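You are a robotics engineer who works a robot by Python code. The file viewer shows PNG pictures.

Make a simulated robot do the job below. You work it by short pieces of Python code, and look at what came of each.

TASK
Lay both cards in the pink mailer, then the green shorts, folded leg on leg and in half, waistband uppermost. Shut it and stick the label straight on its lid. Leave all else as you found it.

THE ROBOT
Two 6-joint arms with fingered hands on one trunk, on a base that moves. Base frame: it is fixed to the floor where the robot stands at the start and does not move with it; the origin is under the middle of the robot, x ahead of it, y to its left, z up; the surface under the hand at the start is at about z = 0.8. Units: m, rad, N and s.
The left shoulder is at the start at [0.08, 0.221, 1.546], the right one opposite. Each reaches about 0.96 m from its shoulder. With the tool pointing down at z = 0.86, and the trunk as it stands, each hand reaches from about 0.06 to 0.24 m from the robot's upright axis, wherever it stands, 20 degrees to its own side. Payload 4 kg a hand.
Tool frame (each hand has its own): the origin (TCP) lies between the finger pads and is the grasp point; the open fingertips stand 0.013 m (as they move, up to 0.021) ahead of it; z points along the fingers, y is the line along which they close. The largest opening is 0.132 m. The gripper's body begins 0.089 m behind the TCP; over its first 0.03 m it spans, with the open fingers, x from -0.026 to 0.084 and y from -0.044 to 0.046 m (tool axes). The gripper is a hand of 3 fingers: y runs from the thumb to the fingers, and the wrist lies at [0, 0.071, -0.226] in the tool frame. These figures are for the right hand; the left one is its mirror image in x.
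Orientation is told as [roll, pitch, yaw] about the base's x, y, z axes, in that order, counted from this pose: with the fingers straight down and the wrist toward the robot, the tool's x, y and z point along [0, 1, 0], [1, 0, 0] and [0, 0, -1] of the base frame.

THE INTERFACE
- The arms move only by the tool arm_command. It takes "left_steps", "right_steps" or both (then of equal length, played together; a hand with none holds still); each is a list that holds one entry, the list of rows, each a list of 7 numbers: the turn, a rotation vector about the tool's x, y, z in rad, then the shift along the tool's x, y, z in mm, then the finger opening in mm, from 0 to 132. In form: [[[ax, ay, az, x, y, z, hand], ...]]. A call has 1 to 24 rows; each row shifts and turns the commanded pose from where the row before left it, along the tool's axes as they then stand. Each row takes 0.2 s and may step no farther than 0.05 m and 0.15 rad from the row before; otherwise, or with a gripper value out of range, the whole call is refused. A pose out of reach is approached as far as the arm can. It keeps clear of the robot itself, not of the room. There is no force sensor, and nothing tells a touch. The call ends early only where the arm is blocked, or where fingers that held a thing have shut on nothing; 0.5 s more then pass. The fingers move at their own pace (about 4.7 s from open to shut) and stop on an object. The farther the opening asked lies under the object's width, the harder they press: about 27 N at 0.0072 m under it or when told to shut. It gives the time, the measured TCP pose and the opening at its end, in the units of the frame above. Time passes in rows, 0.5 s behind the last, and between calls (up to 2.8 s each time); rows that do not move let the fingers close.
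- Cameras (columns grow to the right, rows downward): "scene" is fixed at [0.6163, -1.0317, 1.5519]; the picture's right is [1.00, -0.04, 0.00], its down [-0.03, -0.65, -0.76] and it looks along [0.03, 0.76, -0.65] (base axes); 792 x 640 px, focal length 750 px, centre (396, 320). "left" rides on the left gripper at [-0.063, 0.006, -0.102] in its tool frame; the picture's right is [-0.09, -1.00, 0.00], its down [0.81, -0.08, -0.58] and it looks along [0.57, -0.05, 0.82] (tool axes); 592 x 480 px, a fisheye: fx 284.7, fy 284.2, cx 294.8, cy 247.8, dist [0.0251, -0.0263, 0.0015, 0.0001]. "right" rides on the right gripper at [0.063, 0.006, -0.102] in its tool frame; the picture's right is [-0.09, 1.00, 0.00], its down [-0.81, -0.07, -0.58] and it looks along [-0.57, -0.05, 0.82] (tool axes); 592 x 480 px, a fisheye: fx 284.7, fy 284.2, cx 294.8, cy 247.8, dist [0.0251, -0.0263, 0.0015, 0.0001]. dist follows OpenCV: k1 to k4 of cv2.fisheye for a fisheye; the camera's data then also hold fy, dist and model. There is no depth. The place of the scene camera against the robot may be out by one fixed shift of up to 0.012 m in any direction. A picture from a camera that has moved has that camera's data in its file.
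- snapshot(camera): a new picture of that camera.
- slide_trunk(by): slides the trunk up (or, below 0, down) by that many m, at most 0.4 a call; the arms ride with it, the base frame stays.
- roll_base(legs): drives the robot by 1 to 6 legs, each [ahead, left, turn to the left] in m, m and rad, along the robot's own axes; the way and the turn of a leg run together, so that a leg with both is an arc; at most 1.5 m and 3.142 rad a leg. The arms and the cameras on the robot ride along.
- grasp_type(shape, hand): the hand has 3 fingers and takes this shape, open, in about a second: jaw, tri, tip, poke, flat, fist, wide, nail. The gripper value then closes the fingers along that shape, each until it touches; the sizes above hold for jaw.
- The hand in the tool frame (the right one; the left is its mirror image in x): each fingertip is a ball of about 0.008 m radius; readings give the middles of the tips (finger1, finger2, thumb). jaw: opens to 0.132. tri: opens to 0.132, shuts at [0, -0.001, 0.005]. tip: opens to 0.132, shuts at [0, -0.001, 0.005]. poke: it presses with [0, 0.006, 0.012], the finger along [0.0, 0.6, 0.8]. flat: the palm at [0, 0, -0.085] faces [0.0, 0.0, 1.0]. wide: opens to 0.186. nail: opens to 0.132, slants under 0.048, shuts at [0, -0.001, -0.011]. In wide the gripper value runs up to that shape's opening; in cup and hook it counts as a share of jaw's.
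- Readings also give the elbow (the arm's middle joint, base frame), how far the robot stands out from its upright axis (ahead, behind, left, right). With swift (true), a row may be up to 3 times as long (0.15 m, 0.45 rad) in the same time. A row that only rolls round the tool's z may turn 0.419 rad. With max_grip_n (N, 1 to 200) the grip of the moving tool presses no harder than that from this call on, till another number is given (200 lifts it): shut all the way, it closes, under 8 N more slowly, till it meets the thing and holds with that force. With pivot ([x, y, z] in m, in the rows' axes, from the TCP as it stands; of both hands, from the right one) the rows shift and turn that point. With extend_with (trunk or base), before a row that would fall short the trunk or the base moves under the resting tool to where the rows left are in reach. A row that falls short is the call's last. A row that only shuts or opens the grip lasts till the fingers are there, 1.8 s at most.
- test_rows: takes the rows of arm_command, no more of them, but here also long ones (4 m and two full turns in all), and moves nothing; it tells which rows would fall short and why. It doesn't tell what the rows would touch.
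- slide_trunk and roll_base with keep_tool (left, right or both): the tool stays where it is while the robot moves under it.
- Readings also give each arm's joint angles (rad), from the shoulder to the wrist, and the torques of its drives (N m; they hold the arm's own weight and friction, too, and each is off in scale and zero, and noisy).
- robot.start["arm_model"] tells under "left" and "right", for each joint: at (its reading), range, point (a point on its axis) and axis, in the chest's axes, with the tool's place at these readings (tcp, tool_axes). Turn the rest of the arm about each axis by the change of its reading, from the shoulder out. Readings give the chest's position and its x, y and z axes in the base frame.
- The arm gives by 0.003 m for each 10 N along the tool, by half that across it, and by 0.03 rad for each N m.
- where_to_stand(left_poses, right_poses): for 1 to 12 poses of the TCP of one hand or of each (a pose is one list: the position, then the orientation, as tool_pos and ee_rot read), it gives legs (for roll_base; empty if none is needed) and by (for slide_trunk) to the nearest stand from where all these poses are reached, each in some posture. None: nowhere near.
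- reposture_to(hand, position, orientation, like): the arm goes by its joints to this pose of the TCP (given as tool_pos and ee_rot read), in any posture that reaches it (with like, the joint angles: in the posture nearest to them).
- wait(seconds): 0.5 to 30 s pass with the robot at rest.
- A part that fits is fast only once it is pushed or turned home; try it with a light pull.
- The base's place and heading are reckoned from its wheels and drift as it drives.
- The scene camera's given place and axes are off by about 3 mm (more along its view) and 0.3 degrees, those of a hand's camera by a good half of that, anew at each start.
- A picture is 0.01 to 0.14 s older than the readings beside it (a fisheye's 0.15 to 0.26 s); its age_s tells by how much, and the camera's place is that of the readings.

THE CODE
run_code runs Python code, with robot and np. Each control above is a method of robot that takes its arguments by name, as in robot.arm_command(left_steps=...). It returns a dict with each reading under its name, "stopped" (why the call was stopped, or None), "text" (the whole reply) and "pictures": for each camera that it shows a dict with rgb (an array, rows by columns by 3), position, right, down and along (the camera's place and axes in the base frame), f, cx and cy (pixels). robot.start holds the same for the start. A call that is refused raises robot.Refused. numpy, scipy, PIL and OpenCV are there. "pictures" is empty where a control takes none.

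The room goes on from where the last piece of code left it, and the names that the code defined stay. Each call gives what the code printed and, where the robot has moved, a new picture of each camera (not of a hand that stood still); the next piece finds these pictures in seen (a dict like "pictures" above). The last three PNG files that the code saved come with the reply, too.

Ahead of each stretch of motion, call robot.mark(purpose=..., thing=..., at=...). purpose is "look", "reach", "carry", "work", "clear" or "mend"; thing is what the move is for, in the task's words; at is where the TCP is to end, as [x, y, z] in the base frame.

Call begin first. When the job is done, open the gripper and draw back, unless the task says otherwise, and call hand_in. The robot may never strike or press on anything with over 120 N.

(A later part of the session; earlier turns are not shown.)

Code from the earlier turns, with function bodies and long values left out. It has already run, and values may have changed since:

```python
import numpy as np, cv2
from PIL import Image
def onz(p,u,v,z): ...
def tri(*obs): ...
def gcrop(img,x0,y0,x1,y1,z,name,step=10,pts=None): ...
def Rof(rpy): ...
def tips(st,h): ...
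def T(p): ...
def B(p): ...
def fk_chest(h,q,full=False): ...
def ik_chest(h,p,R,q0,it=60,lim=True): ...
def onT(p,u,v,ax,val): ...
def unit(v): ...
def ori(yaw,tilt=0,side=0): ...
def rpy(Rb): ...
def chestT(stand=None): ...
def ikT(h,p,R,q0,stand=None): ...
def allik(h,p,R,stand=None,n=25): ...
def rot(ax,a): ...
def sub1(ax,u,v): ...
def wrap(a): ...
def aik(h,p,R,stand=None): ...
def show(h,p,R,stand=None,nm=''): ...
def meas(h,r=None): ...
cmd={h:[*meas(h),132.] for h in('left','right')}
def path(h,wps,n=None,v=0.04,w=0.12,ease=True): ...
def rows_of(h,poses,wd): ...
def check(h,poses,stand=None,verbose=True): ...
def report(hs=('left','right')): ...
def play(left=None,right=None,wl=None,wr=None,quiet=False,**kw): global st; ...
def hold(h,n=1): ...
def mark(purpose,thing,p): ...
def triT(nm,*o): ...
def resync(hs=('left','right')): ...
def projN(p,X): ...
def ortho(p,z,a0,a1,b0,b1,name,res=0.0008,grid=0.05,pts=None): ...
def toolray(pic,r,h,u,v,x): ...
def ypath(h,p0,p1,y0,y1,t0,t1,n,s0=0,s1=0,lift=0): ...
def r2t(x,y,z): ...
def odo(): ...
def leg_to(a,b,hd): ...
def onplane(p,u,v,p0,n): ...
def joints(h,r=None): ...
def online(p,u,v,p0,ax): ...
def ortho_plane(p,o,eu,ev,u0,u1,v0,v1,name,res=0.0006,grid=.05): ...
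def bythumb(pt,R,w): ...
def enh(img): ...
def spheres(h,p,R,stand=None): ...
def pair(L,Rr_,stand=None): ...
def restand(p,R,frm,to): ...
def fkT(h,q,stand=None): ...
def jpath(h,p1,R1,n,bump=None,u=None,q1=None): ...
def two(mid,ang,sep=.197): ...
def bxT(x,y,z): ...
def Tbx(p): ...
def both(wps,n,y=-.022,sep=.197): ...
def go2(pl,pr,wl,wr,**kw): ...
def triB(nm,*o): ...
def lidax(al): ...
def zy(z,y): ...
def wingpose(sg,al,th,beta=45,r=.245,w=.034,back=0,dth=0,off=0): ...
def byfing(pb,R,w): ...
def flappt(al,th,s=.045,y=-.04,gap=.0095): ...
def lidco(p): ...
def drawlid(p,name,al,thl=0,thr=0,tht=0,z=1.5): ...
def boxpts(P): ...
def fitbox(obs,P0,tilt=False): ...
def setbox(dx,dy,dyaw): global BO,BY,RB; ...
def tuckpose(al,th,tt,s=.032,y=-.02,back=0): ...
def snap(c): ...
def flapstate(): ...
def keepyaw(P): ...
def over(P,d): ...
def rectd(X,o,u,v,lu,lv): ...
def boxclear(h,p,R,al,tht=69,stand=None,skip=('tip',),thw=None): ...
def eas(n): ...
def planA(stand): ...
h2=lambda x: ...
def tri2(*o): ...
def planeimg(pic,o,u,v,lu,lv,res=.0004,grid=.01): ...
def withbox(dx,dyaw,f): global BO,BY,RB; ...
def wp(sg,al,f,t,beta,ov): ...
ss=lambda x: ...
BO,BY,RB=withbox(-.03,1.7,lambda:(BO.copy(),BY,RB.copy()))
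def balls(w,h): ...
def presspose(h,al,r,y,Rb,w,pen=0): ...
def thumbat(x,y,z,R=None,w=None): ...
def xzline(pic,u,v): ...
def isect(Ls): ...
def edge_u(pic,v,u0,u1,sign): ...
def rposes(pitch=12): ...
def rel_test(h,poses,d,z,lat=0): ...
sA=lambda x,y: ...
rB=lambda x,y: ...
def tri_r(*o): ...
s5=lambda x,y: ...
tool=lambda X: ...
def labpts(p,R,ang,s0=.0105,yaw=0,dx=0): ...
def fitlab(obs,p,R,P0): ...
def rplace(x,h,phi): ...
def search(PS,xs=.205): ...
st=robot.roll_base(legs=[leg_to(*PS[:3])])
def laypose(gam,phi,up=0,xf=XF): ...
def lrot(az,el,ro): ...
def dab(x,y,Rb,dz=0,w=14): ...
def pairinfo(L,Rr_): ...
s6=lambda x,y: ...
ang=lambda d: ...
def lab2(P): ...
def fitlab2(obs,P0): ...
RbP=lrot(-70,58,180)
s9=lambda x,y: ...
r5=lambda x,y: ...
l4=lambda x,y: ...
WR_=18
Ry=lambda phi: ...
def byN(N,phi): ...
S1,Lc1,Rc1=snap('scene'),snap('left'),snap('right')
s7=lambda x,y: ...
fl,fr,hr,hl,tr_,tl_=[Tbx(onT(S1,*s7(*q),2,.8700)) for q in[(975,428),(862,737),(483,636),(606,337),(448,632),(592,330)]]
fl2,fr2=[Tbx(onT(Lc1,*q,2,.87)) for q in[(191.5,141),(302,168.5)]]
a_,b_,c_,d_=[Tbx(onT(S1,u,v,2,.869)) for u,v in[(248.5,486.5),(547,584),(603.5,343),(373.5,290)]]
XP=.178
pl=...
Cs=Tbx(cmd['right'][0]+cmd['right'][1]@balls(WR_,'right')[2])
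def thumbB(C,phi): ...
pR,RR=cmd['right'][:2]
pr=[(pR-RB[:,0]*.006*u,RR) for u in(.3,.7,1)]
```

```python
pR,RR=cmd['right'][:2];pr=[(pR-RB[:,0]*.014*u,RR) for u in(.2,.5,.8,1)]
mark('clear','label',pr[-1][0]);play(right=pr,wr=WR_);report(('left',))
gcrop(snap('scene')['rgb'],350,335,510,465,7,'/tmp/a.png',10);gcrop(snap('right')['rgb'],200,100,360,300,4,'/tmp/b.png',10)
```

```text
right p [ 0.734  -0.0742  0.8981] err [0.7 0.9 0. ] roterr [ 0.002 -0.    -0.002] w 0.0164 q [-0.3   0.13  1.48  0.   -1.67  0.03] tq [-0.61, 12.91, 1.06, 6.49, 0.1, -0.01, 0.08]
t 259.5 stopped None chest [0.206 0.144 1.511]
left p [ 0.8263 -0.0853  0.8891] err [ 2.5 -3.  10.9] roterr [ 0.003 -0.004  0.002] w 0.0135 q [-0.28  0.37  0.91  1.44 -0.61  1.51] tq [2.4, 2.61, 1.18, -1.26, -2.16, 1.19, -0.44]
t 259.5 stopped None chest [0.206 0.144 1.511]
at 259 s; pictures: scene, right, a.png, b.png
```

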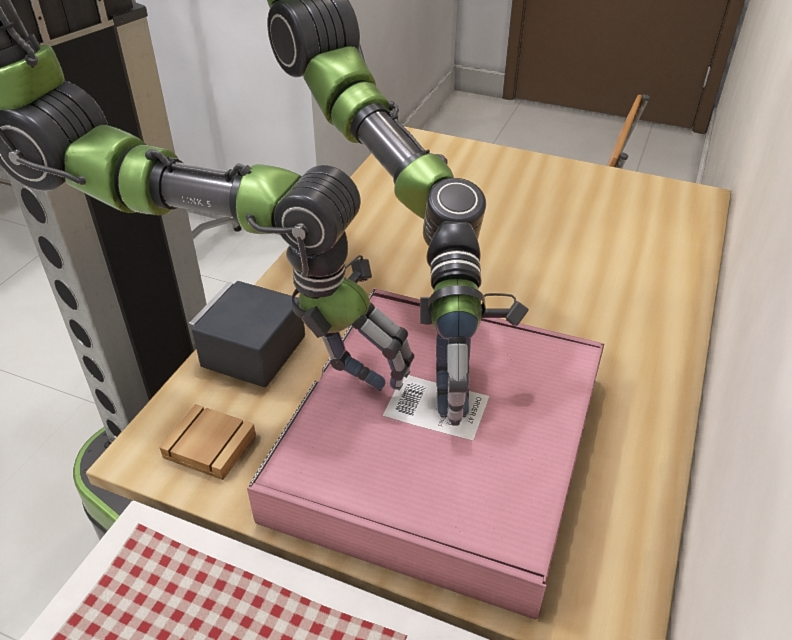

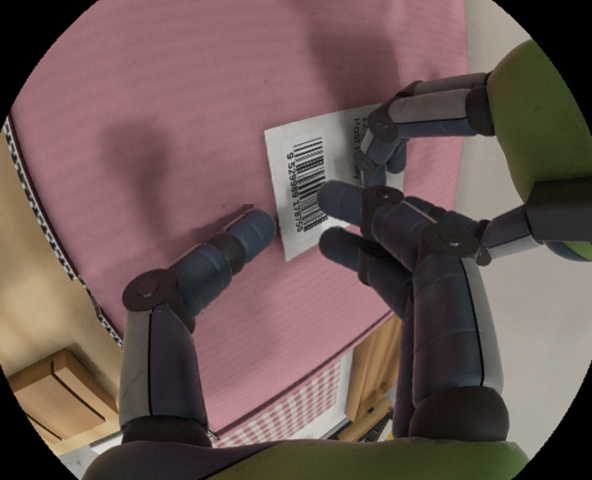

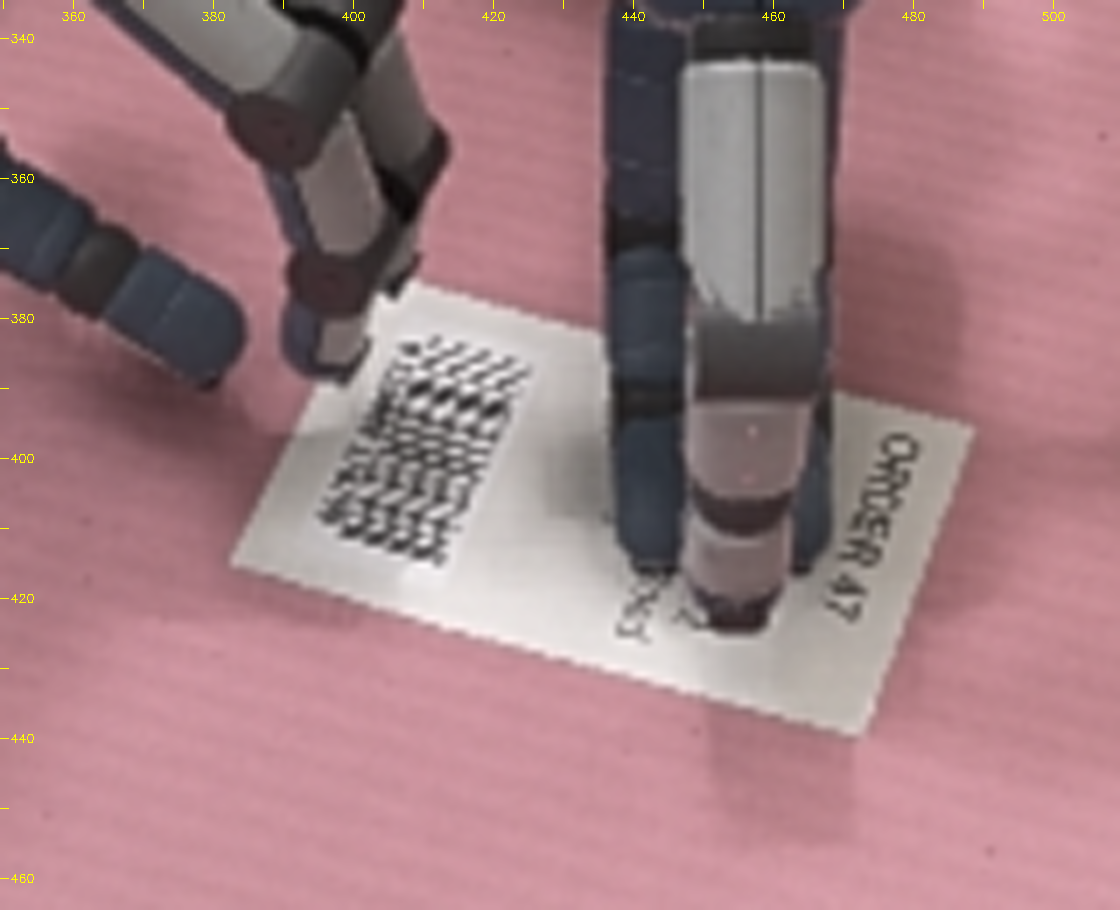

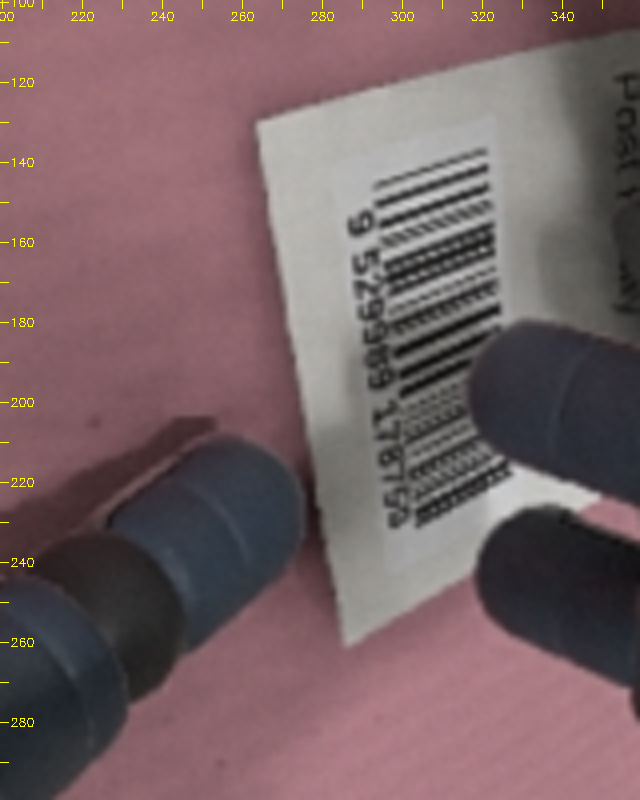

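```python
pts=[(XP,0),(.121,-.019),(.121,.019),(.195,.019),(.195,-.019)]
pl=[]
for (xa,ya),(xb,yb) in zip(pts,pts[1:]):
    for u,z in[(0,-.002),(0,.008),(.35,.013),(.82,.013),(1,.006),(1,-.003),(1,-.009),(1,-.010)]:
        pl.append(dab(xa+(xb-xa)*u,ya+(yb-ya)*u,RbP,z))
pR,RR=cmd['right'][:2]
pr=path('right',[(pR-RB[:,0]*.035+[0,0,.025],RR),(bxT(-.035,-.13,1.02),RB@ori(0,-55))],n=8)
pr+=[pr[-1]]*(len(pl)-len(pr));wr=[WR_]*2+list(np.linspace(WR_,70,9)[1:]);wr+=[70]*(len(pl)-len(wr))
print([round(pair(a,b)[0],3) for a,b in zip(pl,pr)][:10])
mark('work','label',pl[-1][0])
ok=go2(pl[:24],pr[:24],[14]*24,wr[:24])
if ok: play(left=pl[24:],wl=14)
gcrop(snap('scene')['rgb'],350,335,510,465,7,'/tmp/a.png',10)
```

```text
[np.float64(0.017), np.float64(0.032), np.float64(0.035), np.float64(0.038), np.float64(0.058), np.float64(0.093), np.float64(0.125), np.float64(0.141), np.float64(0.14), np.float64(0.139)]
left n 24 min margin 0.79 maxD 0.687 min elbow z 1.15 max dq 0.14 j6 range -0.67 -0.52 end [-0.23  0.41  0.82  1.49 -0.66  1.42]
right n 24 min margin 0.26 maxD 0.569 min elbow z 1.13 max dq 0.15 j6 range -1.75 -1.65 end [ 0.21 -0.27  2.14  0.13 -1.65 -0.48]
clear 0.017
left p [ 0.8408 -0.0628  0.8854] err [ 0.7 -0.1  5.2] roterr [-0.002 -0.002  0.002] w 0.0133 q [-0.23  0.38  0.88  1.44 -0.66  1.48] tq [0.14, 12.21, 1.17, 4.27, -0.75, 0.79, -0.27]
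right p [ 0.6121 -0.2091  1.0193] err [ 0.6  1.  -0.7] roterr [ 0.004 -0.002 -0.004] w 0.0694 q [ 0.2  -0.28  2.15  0.12 -1.65 -0.48] tq [-0.61, 5.77, 0.49, 6.45, 0.28, 0.3, 0.06]
t 264.8 stopped None chest [0.206 0.144 1.511]
left p [ 0.8427 -0.101   0.8856] err [ 1.2 -0.3  5.4] roterr [-0.002 -0.004  0.002] w 0.013 q [-0.29  0.47  0.75  1.53 -0.59  1.4 ] tq [-0.5, 12.82, 1.11, 3.59, -0.46, 0.63, -0.23]
t 267.1 stopped None chest [0.206 0.144 1.511]
at 267 s; pictures: scene, right, left, a.png
```

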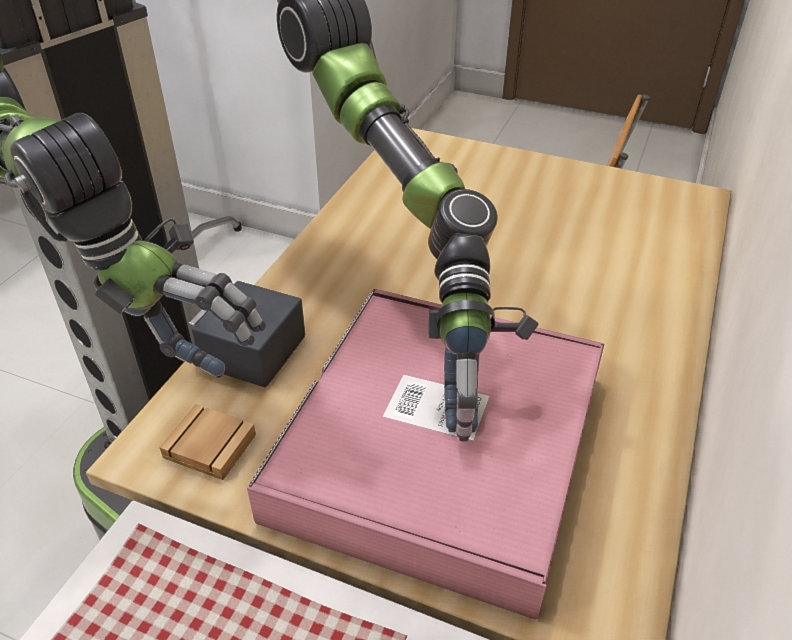

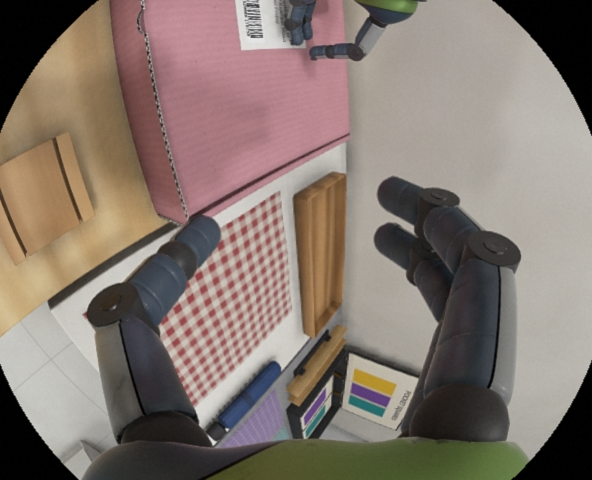

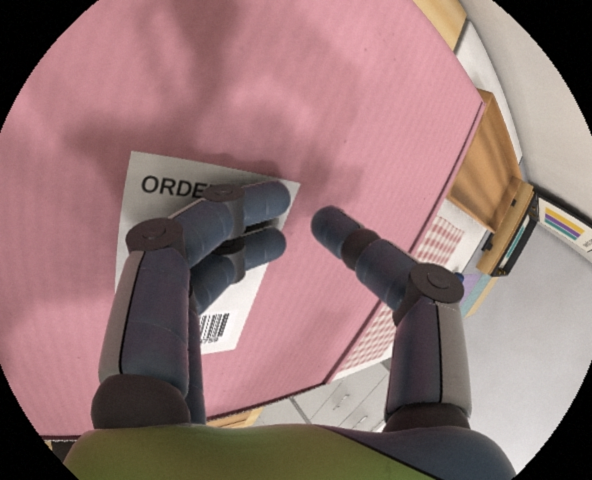

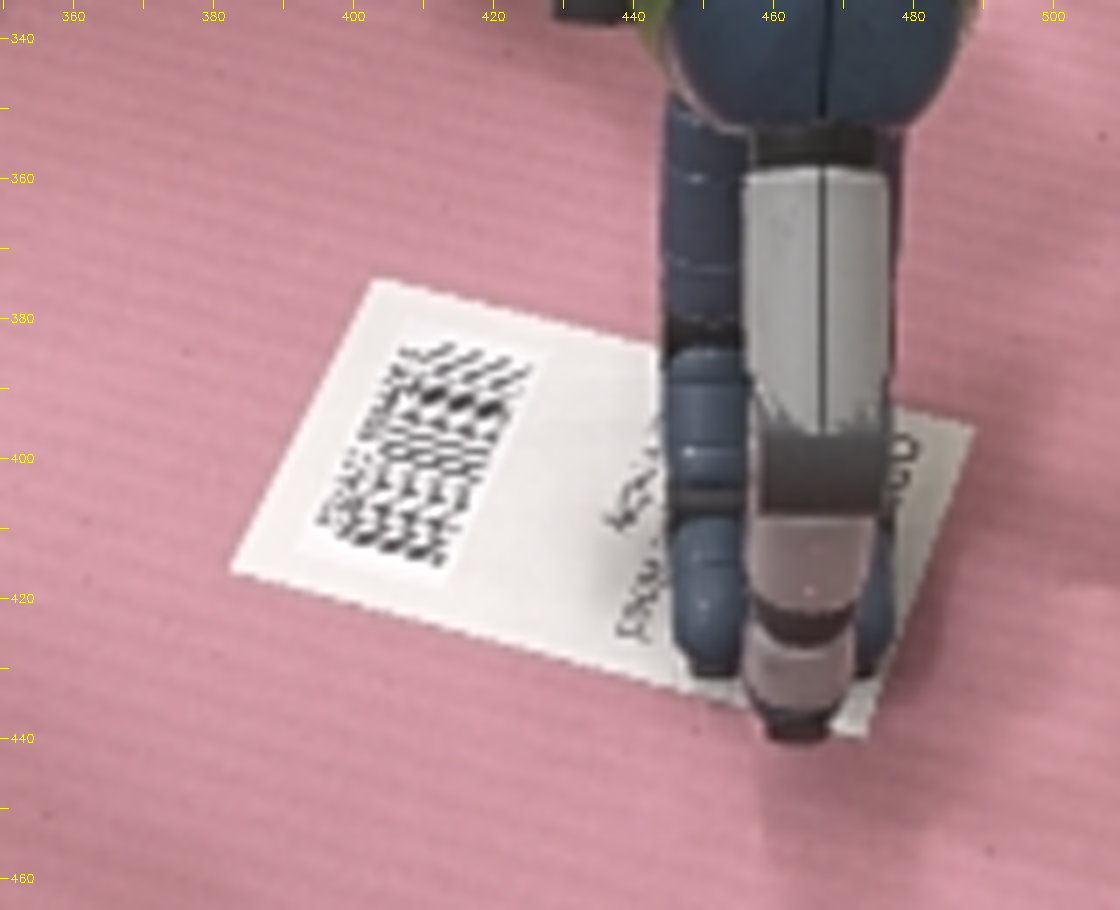

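```python
(xa,ya),(xb,yb)=(.195,-.019),(.122,0)
pl=[dab(xa+(xb-xa)*u,ya+(yb-ya)*u,RbP,z) for u,z in[(0,-.002),(0,.008),(.35,.013),(.82,.013),(1,.006),(1,-.003),(1,-.009),(1,-.013),(1,-.013),(1,-.013)]]
mark('work','label',pl[-1][0]);play(left=pl,wl=14)
pL,RL=cmd['left'][:2]
Re=RB@lrot(-45,50,180)
pl=path('left',[(pL+[0,0,.035],RL),(bxT(.06,.17,1.04),Re)],v=.035);wl=[14]*3+list(np.linspace(14,70,len(pl)-2)[1:])
check('left',pl);r=robot.test_rows(left_steps=[rows_of('left',pl,wl)]);print(r['text'][:60],min(pair(P_,tuple(cmd['right'][:2]))[0] for P_ in pl))
if 'fall short' not in r['text']:
    mark('clear','label',pl[-1][0]);play(left=pl,wl=wl)
gcrop(snap('scene')['rgb'],350,335,510,465,7,'/tmp/a.png',10)
```

```text
left p [ 0.768  -0.0836  0.8849] err [0.1 0.7 7.7] roterr [ 0.    -0.005  0.   ] w 0.0125 q [-0.35  0.21  1.14  1.34 -0.56  1.65] tq [-0.77, 6.34, 1.06, 1.7, -0.97, 0.33, -0.13]
t 269.7 stopped None chest [0.206 0.144 1.511]
left n 10 min margin 0.45 maxD 0.646 min elbow z 1.13 max dq 0.16 j6 range -0.59 -0.44 end [-0.21 -0.38  2.11  0.7  -0.44  2.45]
every row is in reach
left fingertips at the last pose, as n 0.15450353220098786
left p [0.6967 0.0927 1.0404] err [ 0.3 -0.2  0.4] roterr [-0.    -0.001 -0.005] w 0.0702 q [-0.21 -0.39  2.13  0.69 -0.43  2.46] tq [0.35, 2.8, 1.26, 10.21, 0.09, 0.93, -0.08]
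t 272.4 stopped None chest [0.208 0.143 1.511]
at 272 s; pictures: scene, left, a.png
```

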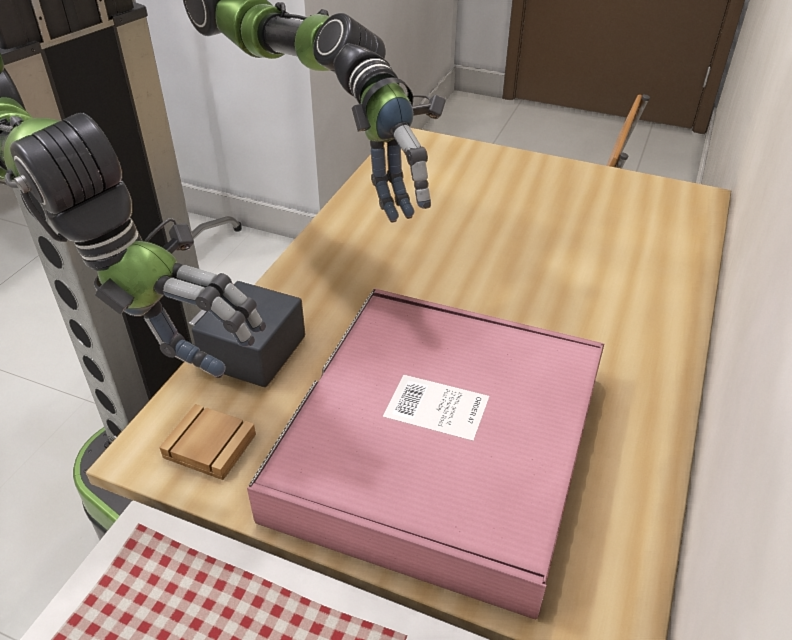

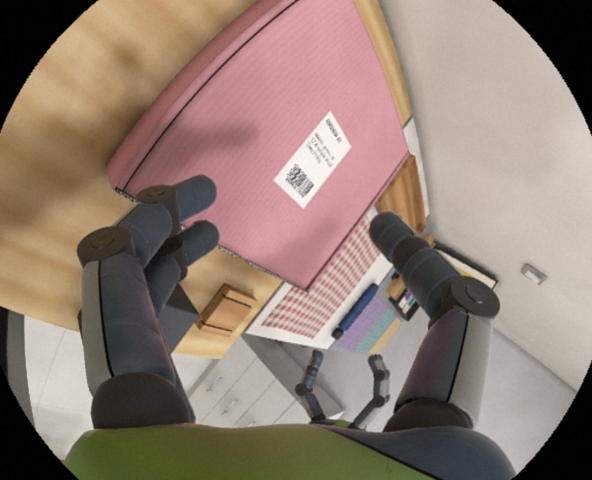

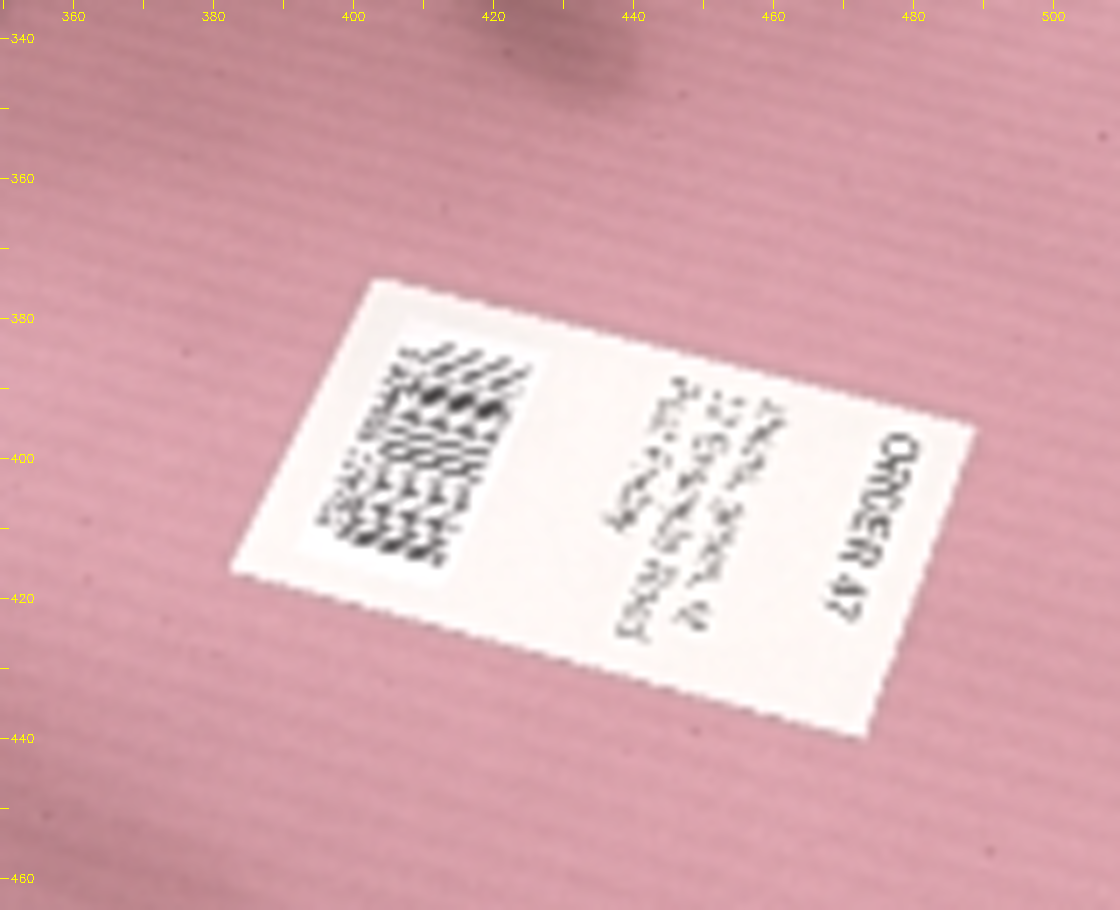

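```python
Sa=snap('scene');st=robot.wait(seconds=3);Sb=snap('scene');Rc2=snap('right')
s7=lambda x,y:(350+x/7-.5,335+y/7-.5)
nl,nr,fl,fr=[Tbx(onT(Sb,*s7(*q),2,.8697)) for q in[(373,278),(229,571),(977,428),(865,739)]]
print('label',[q[:2].round(4).tolist() for q in(nl,nr,fl,fr)],'centre',((nl+nr+fl+fr)/4)[:2].round(4))
print('edges',ang(fl-nl),ang(fr-nr),ang(fl-fr)-90,ang(nl-nr)-90,'| box',ang(b_-a_),ang(c_-b_)-90,ang(d_-a_)-90)
print('box now',BO,BY)
f=lambda p:np.asarray(p['rgb']).astype(np.uint8)
S00=robot.start['pictures']['scene'];Image.fromarray(np.hstack([f(S00),f(Sb)])).save('/tmp/a.png')
Image.fromarray(cv2.resize(np.vstack([f(Sa)[464:629,230:570],f(Sb)[464:629,230:570]]),None,fx=3,fy=3,interpolation=cv2.INTER_CUBIC)).save('/tmp/b.png')
ortho(Sb,.87,.60,1.02,-.31,.15,'/tmp/c.png',.0005,.05)
```

```text
label [[0.1015, 0.0343], [0.1027, -0.0415], [0.215, 0.0366], [0.2161, -0.0391]] centre [ 0.1588 -0.0024]
edges 1.17 1.23 0.8599999999999994 0.9399999999999977 | box -0.05 0.29999999999999716 -0.030000000000001137
box now [ 0.6421 -0.079   0.    ] 1.936036038644529
at 275 s; pictures: scene, a.png, b.png, c.png
```

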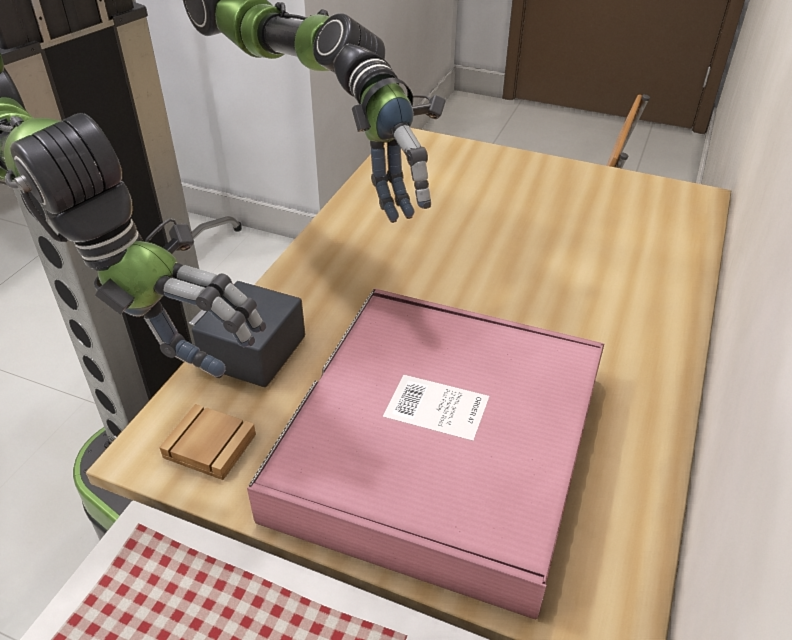

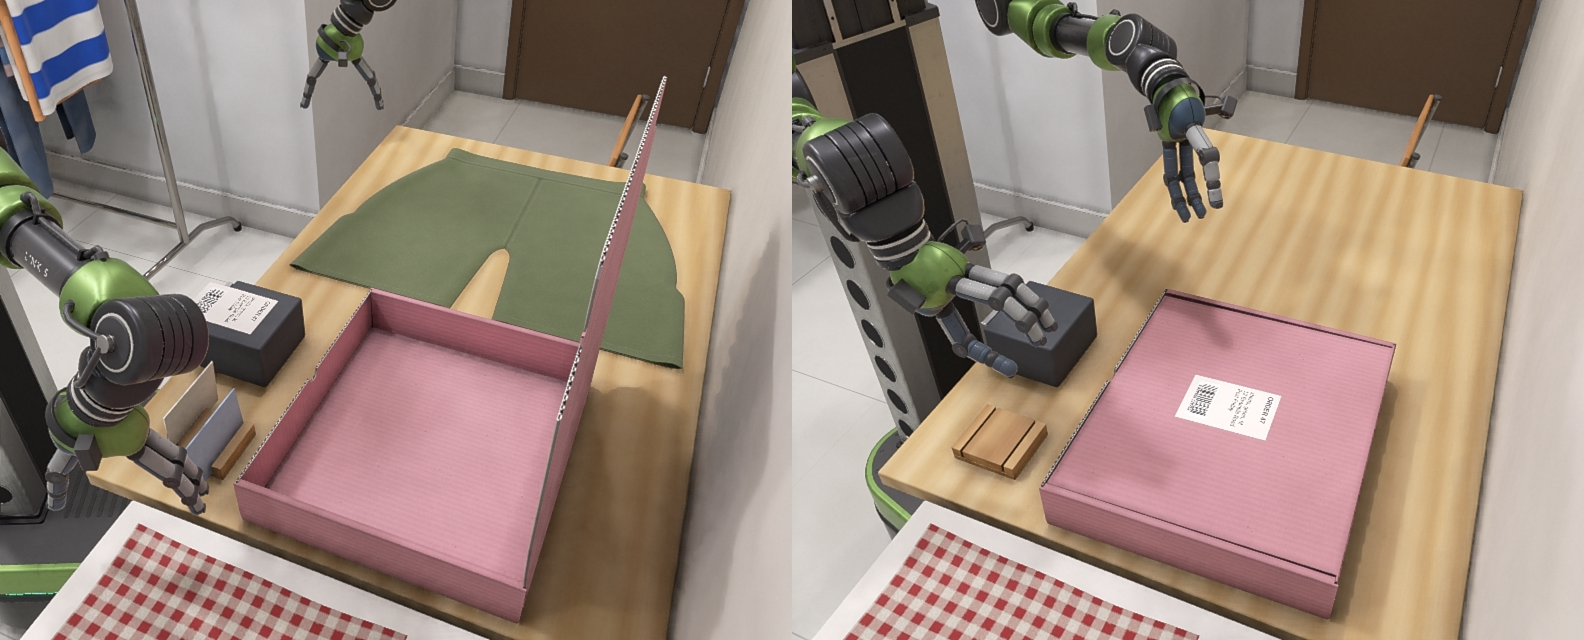

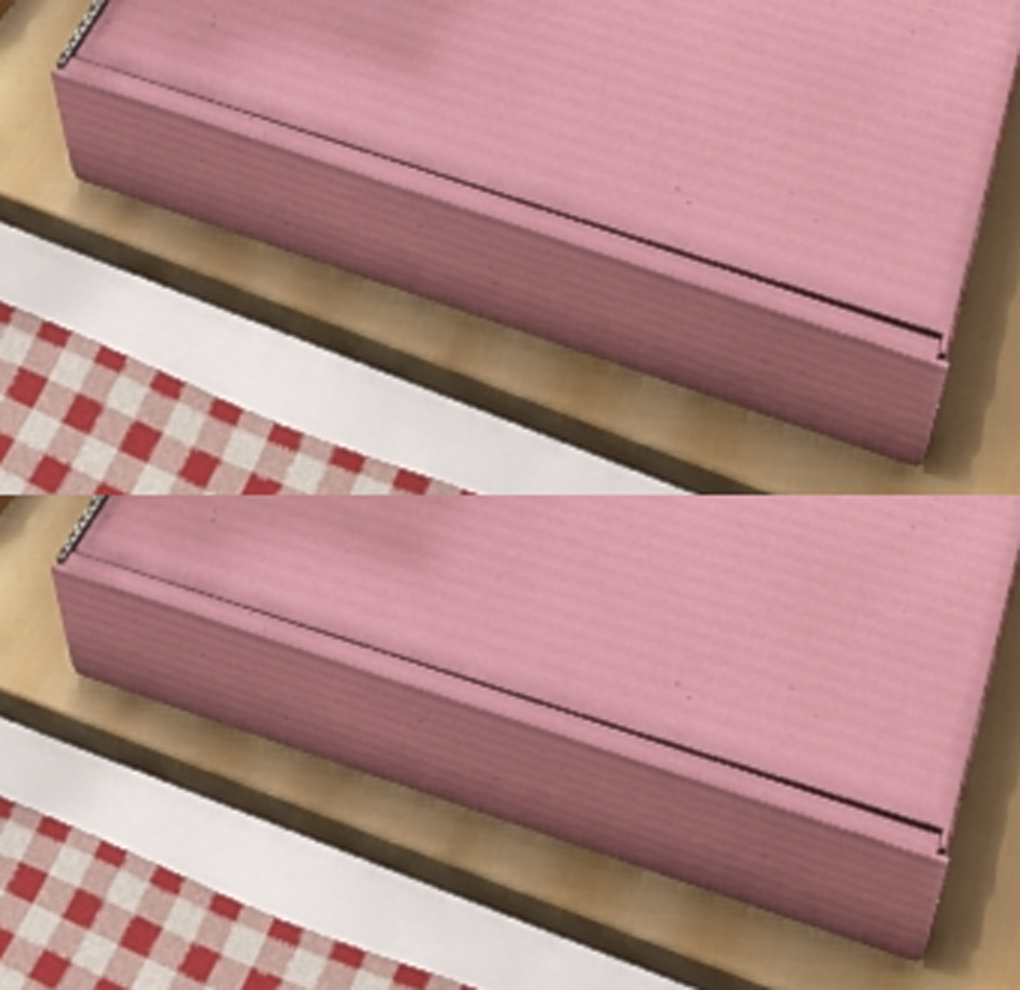

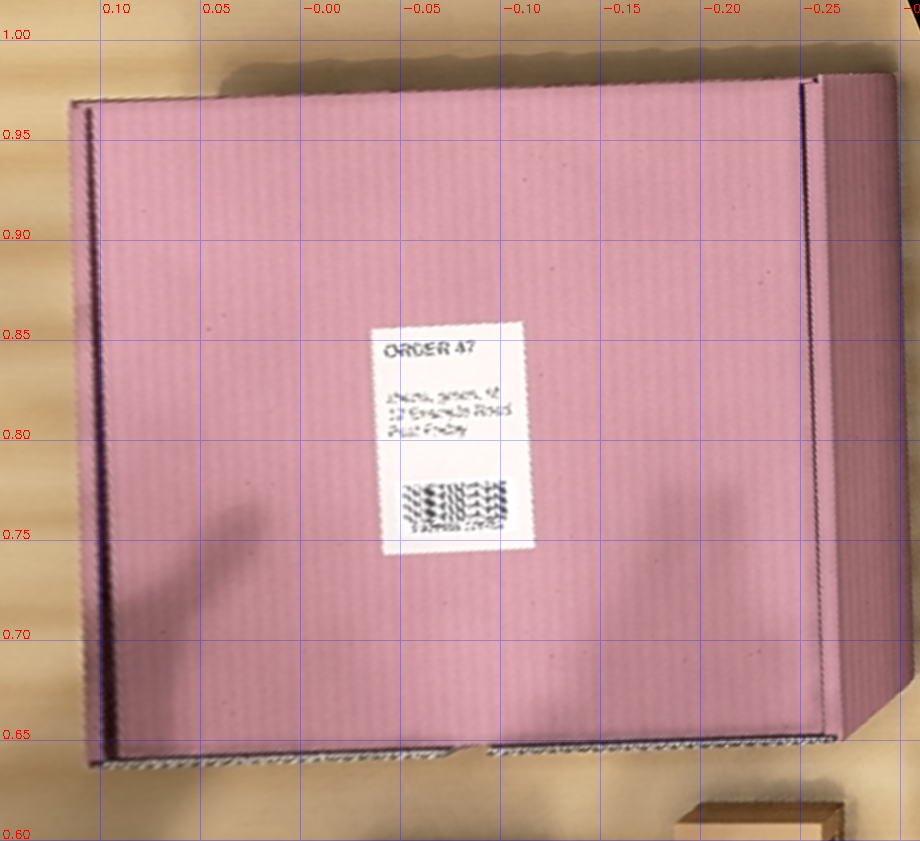

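Request:
hand_in()

```text
Handed in.
```

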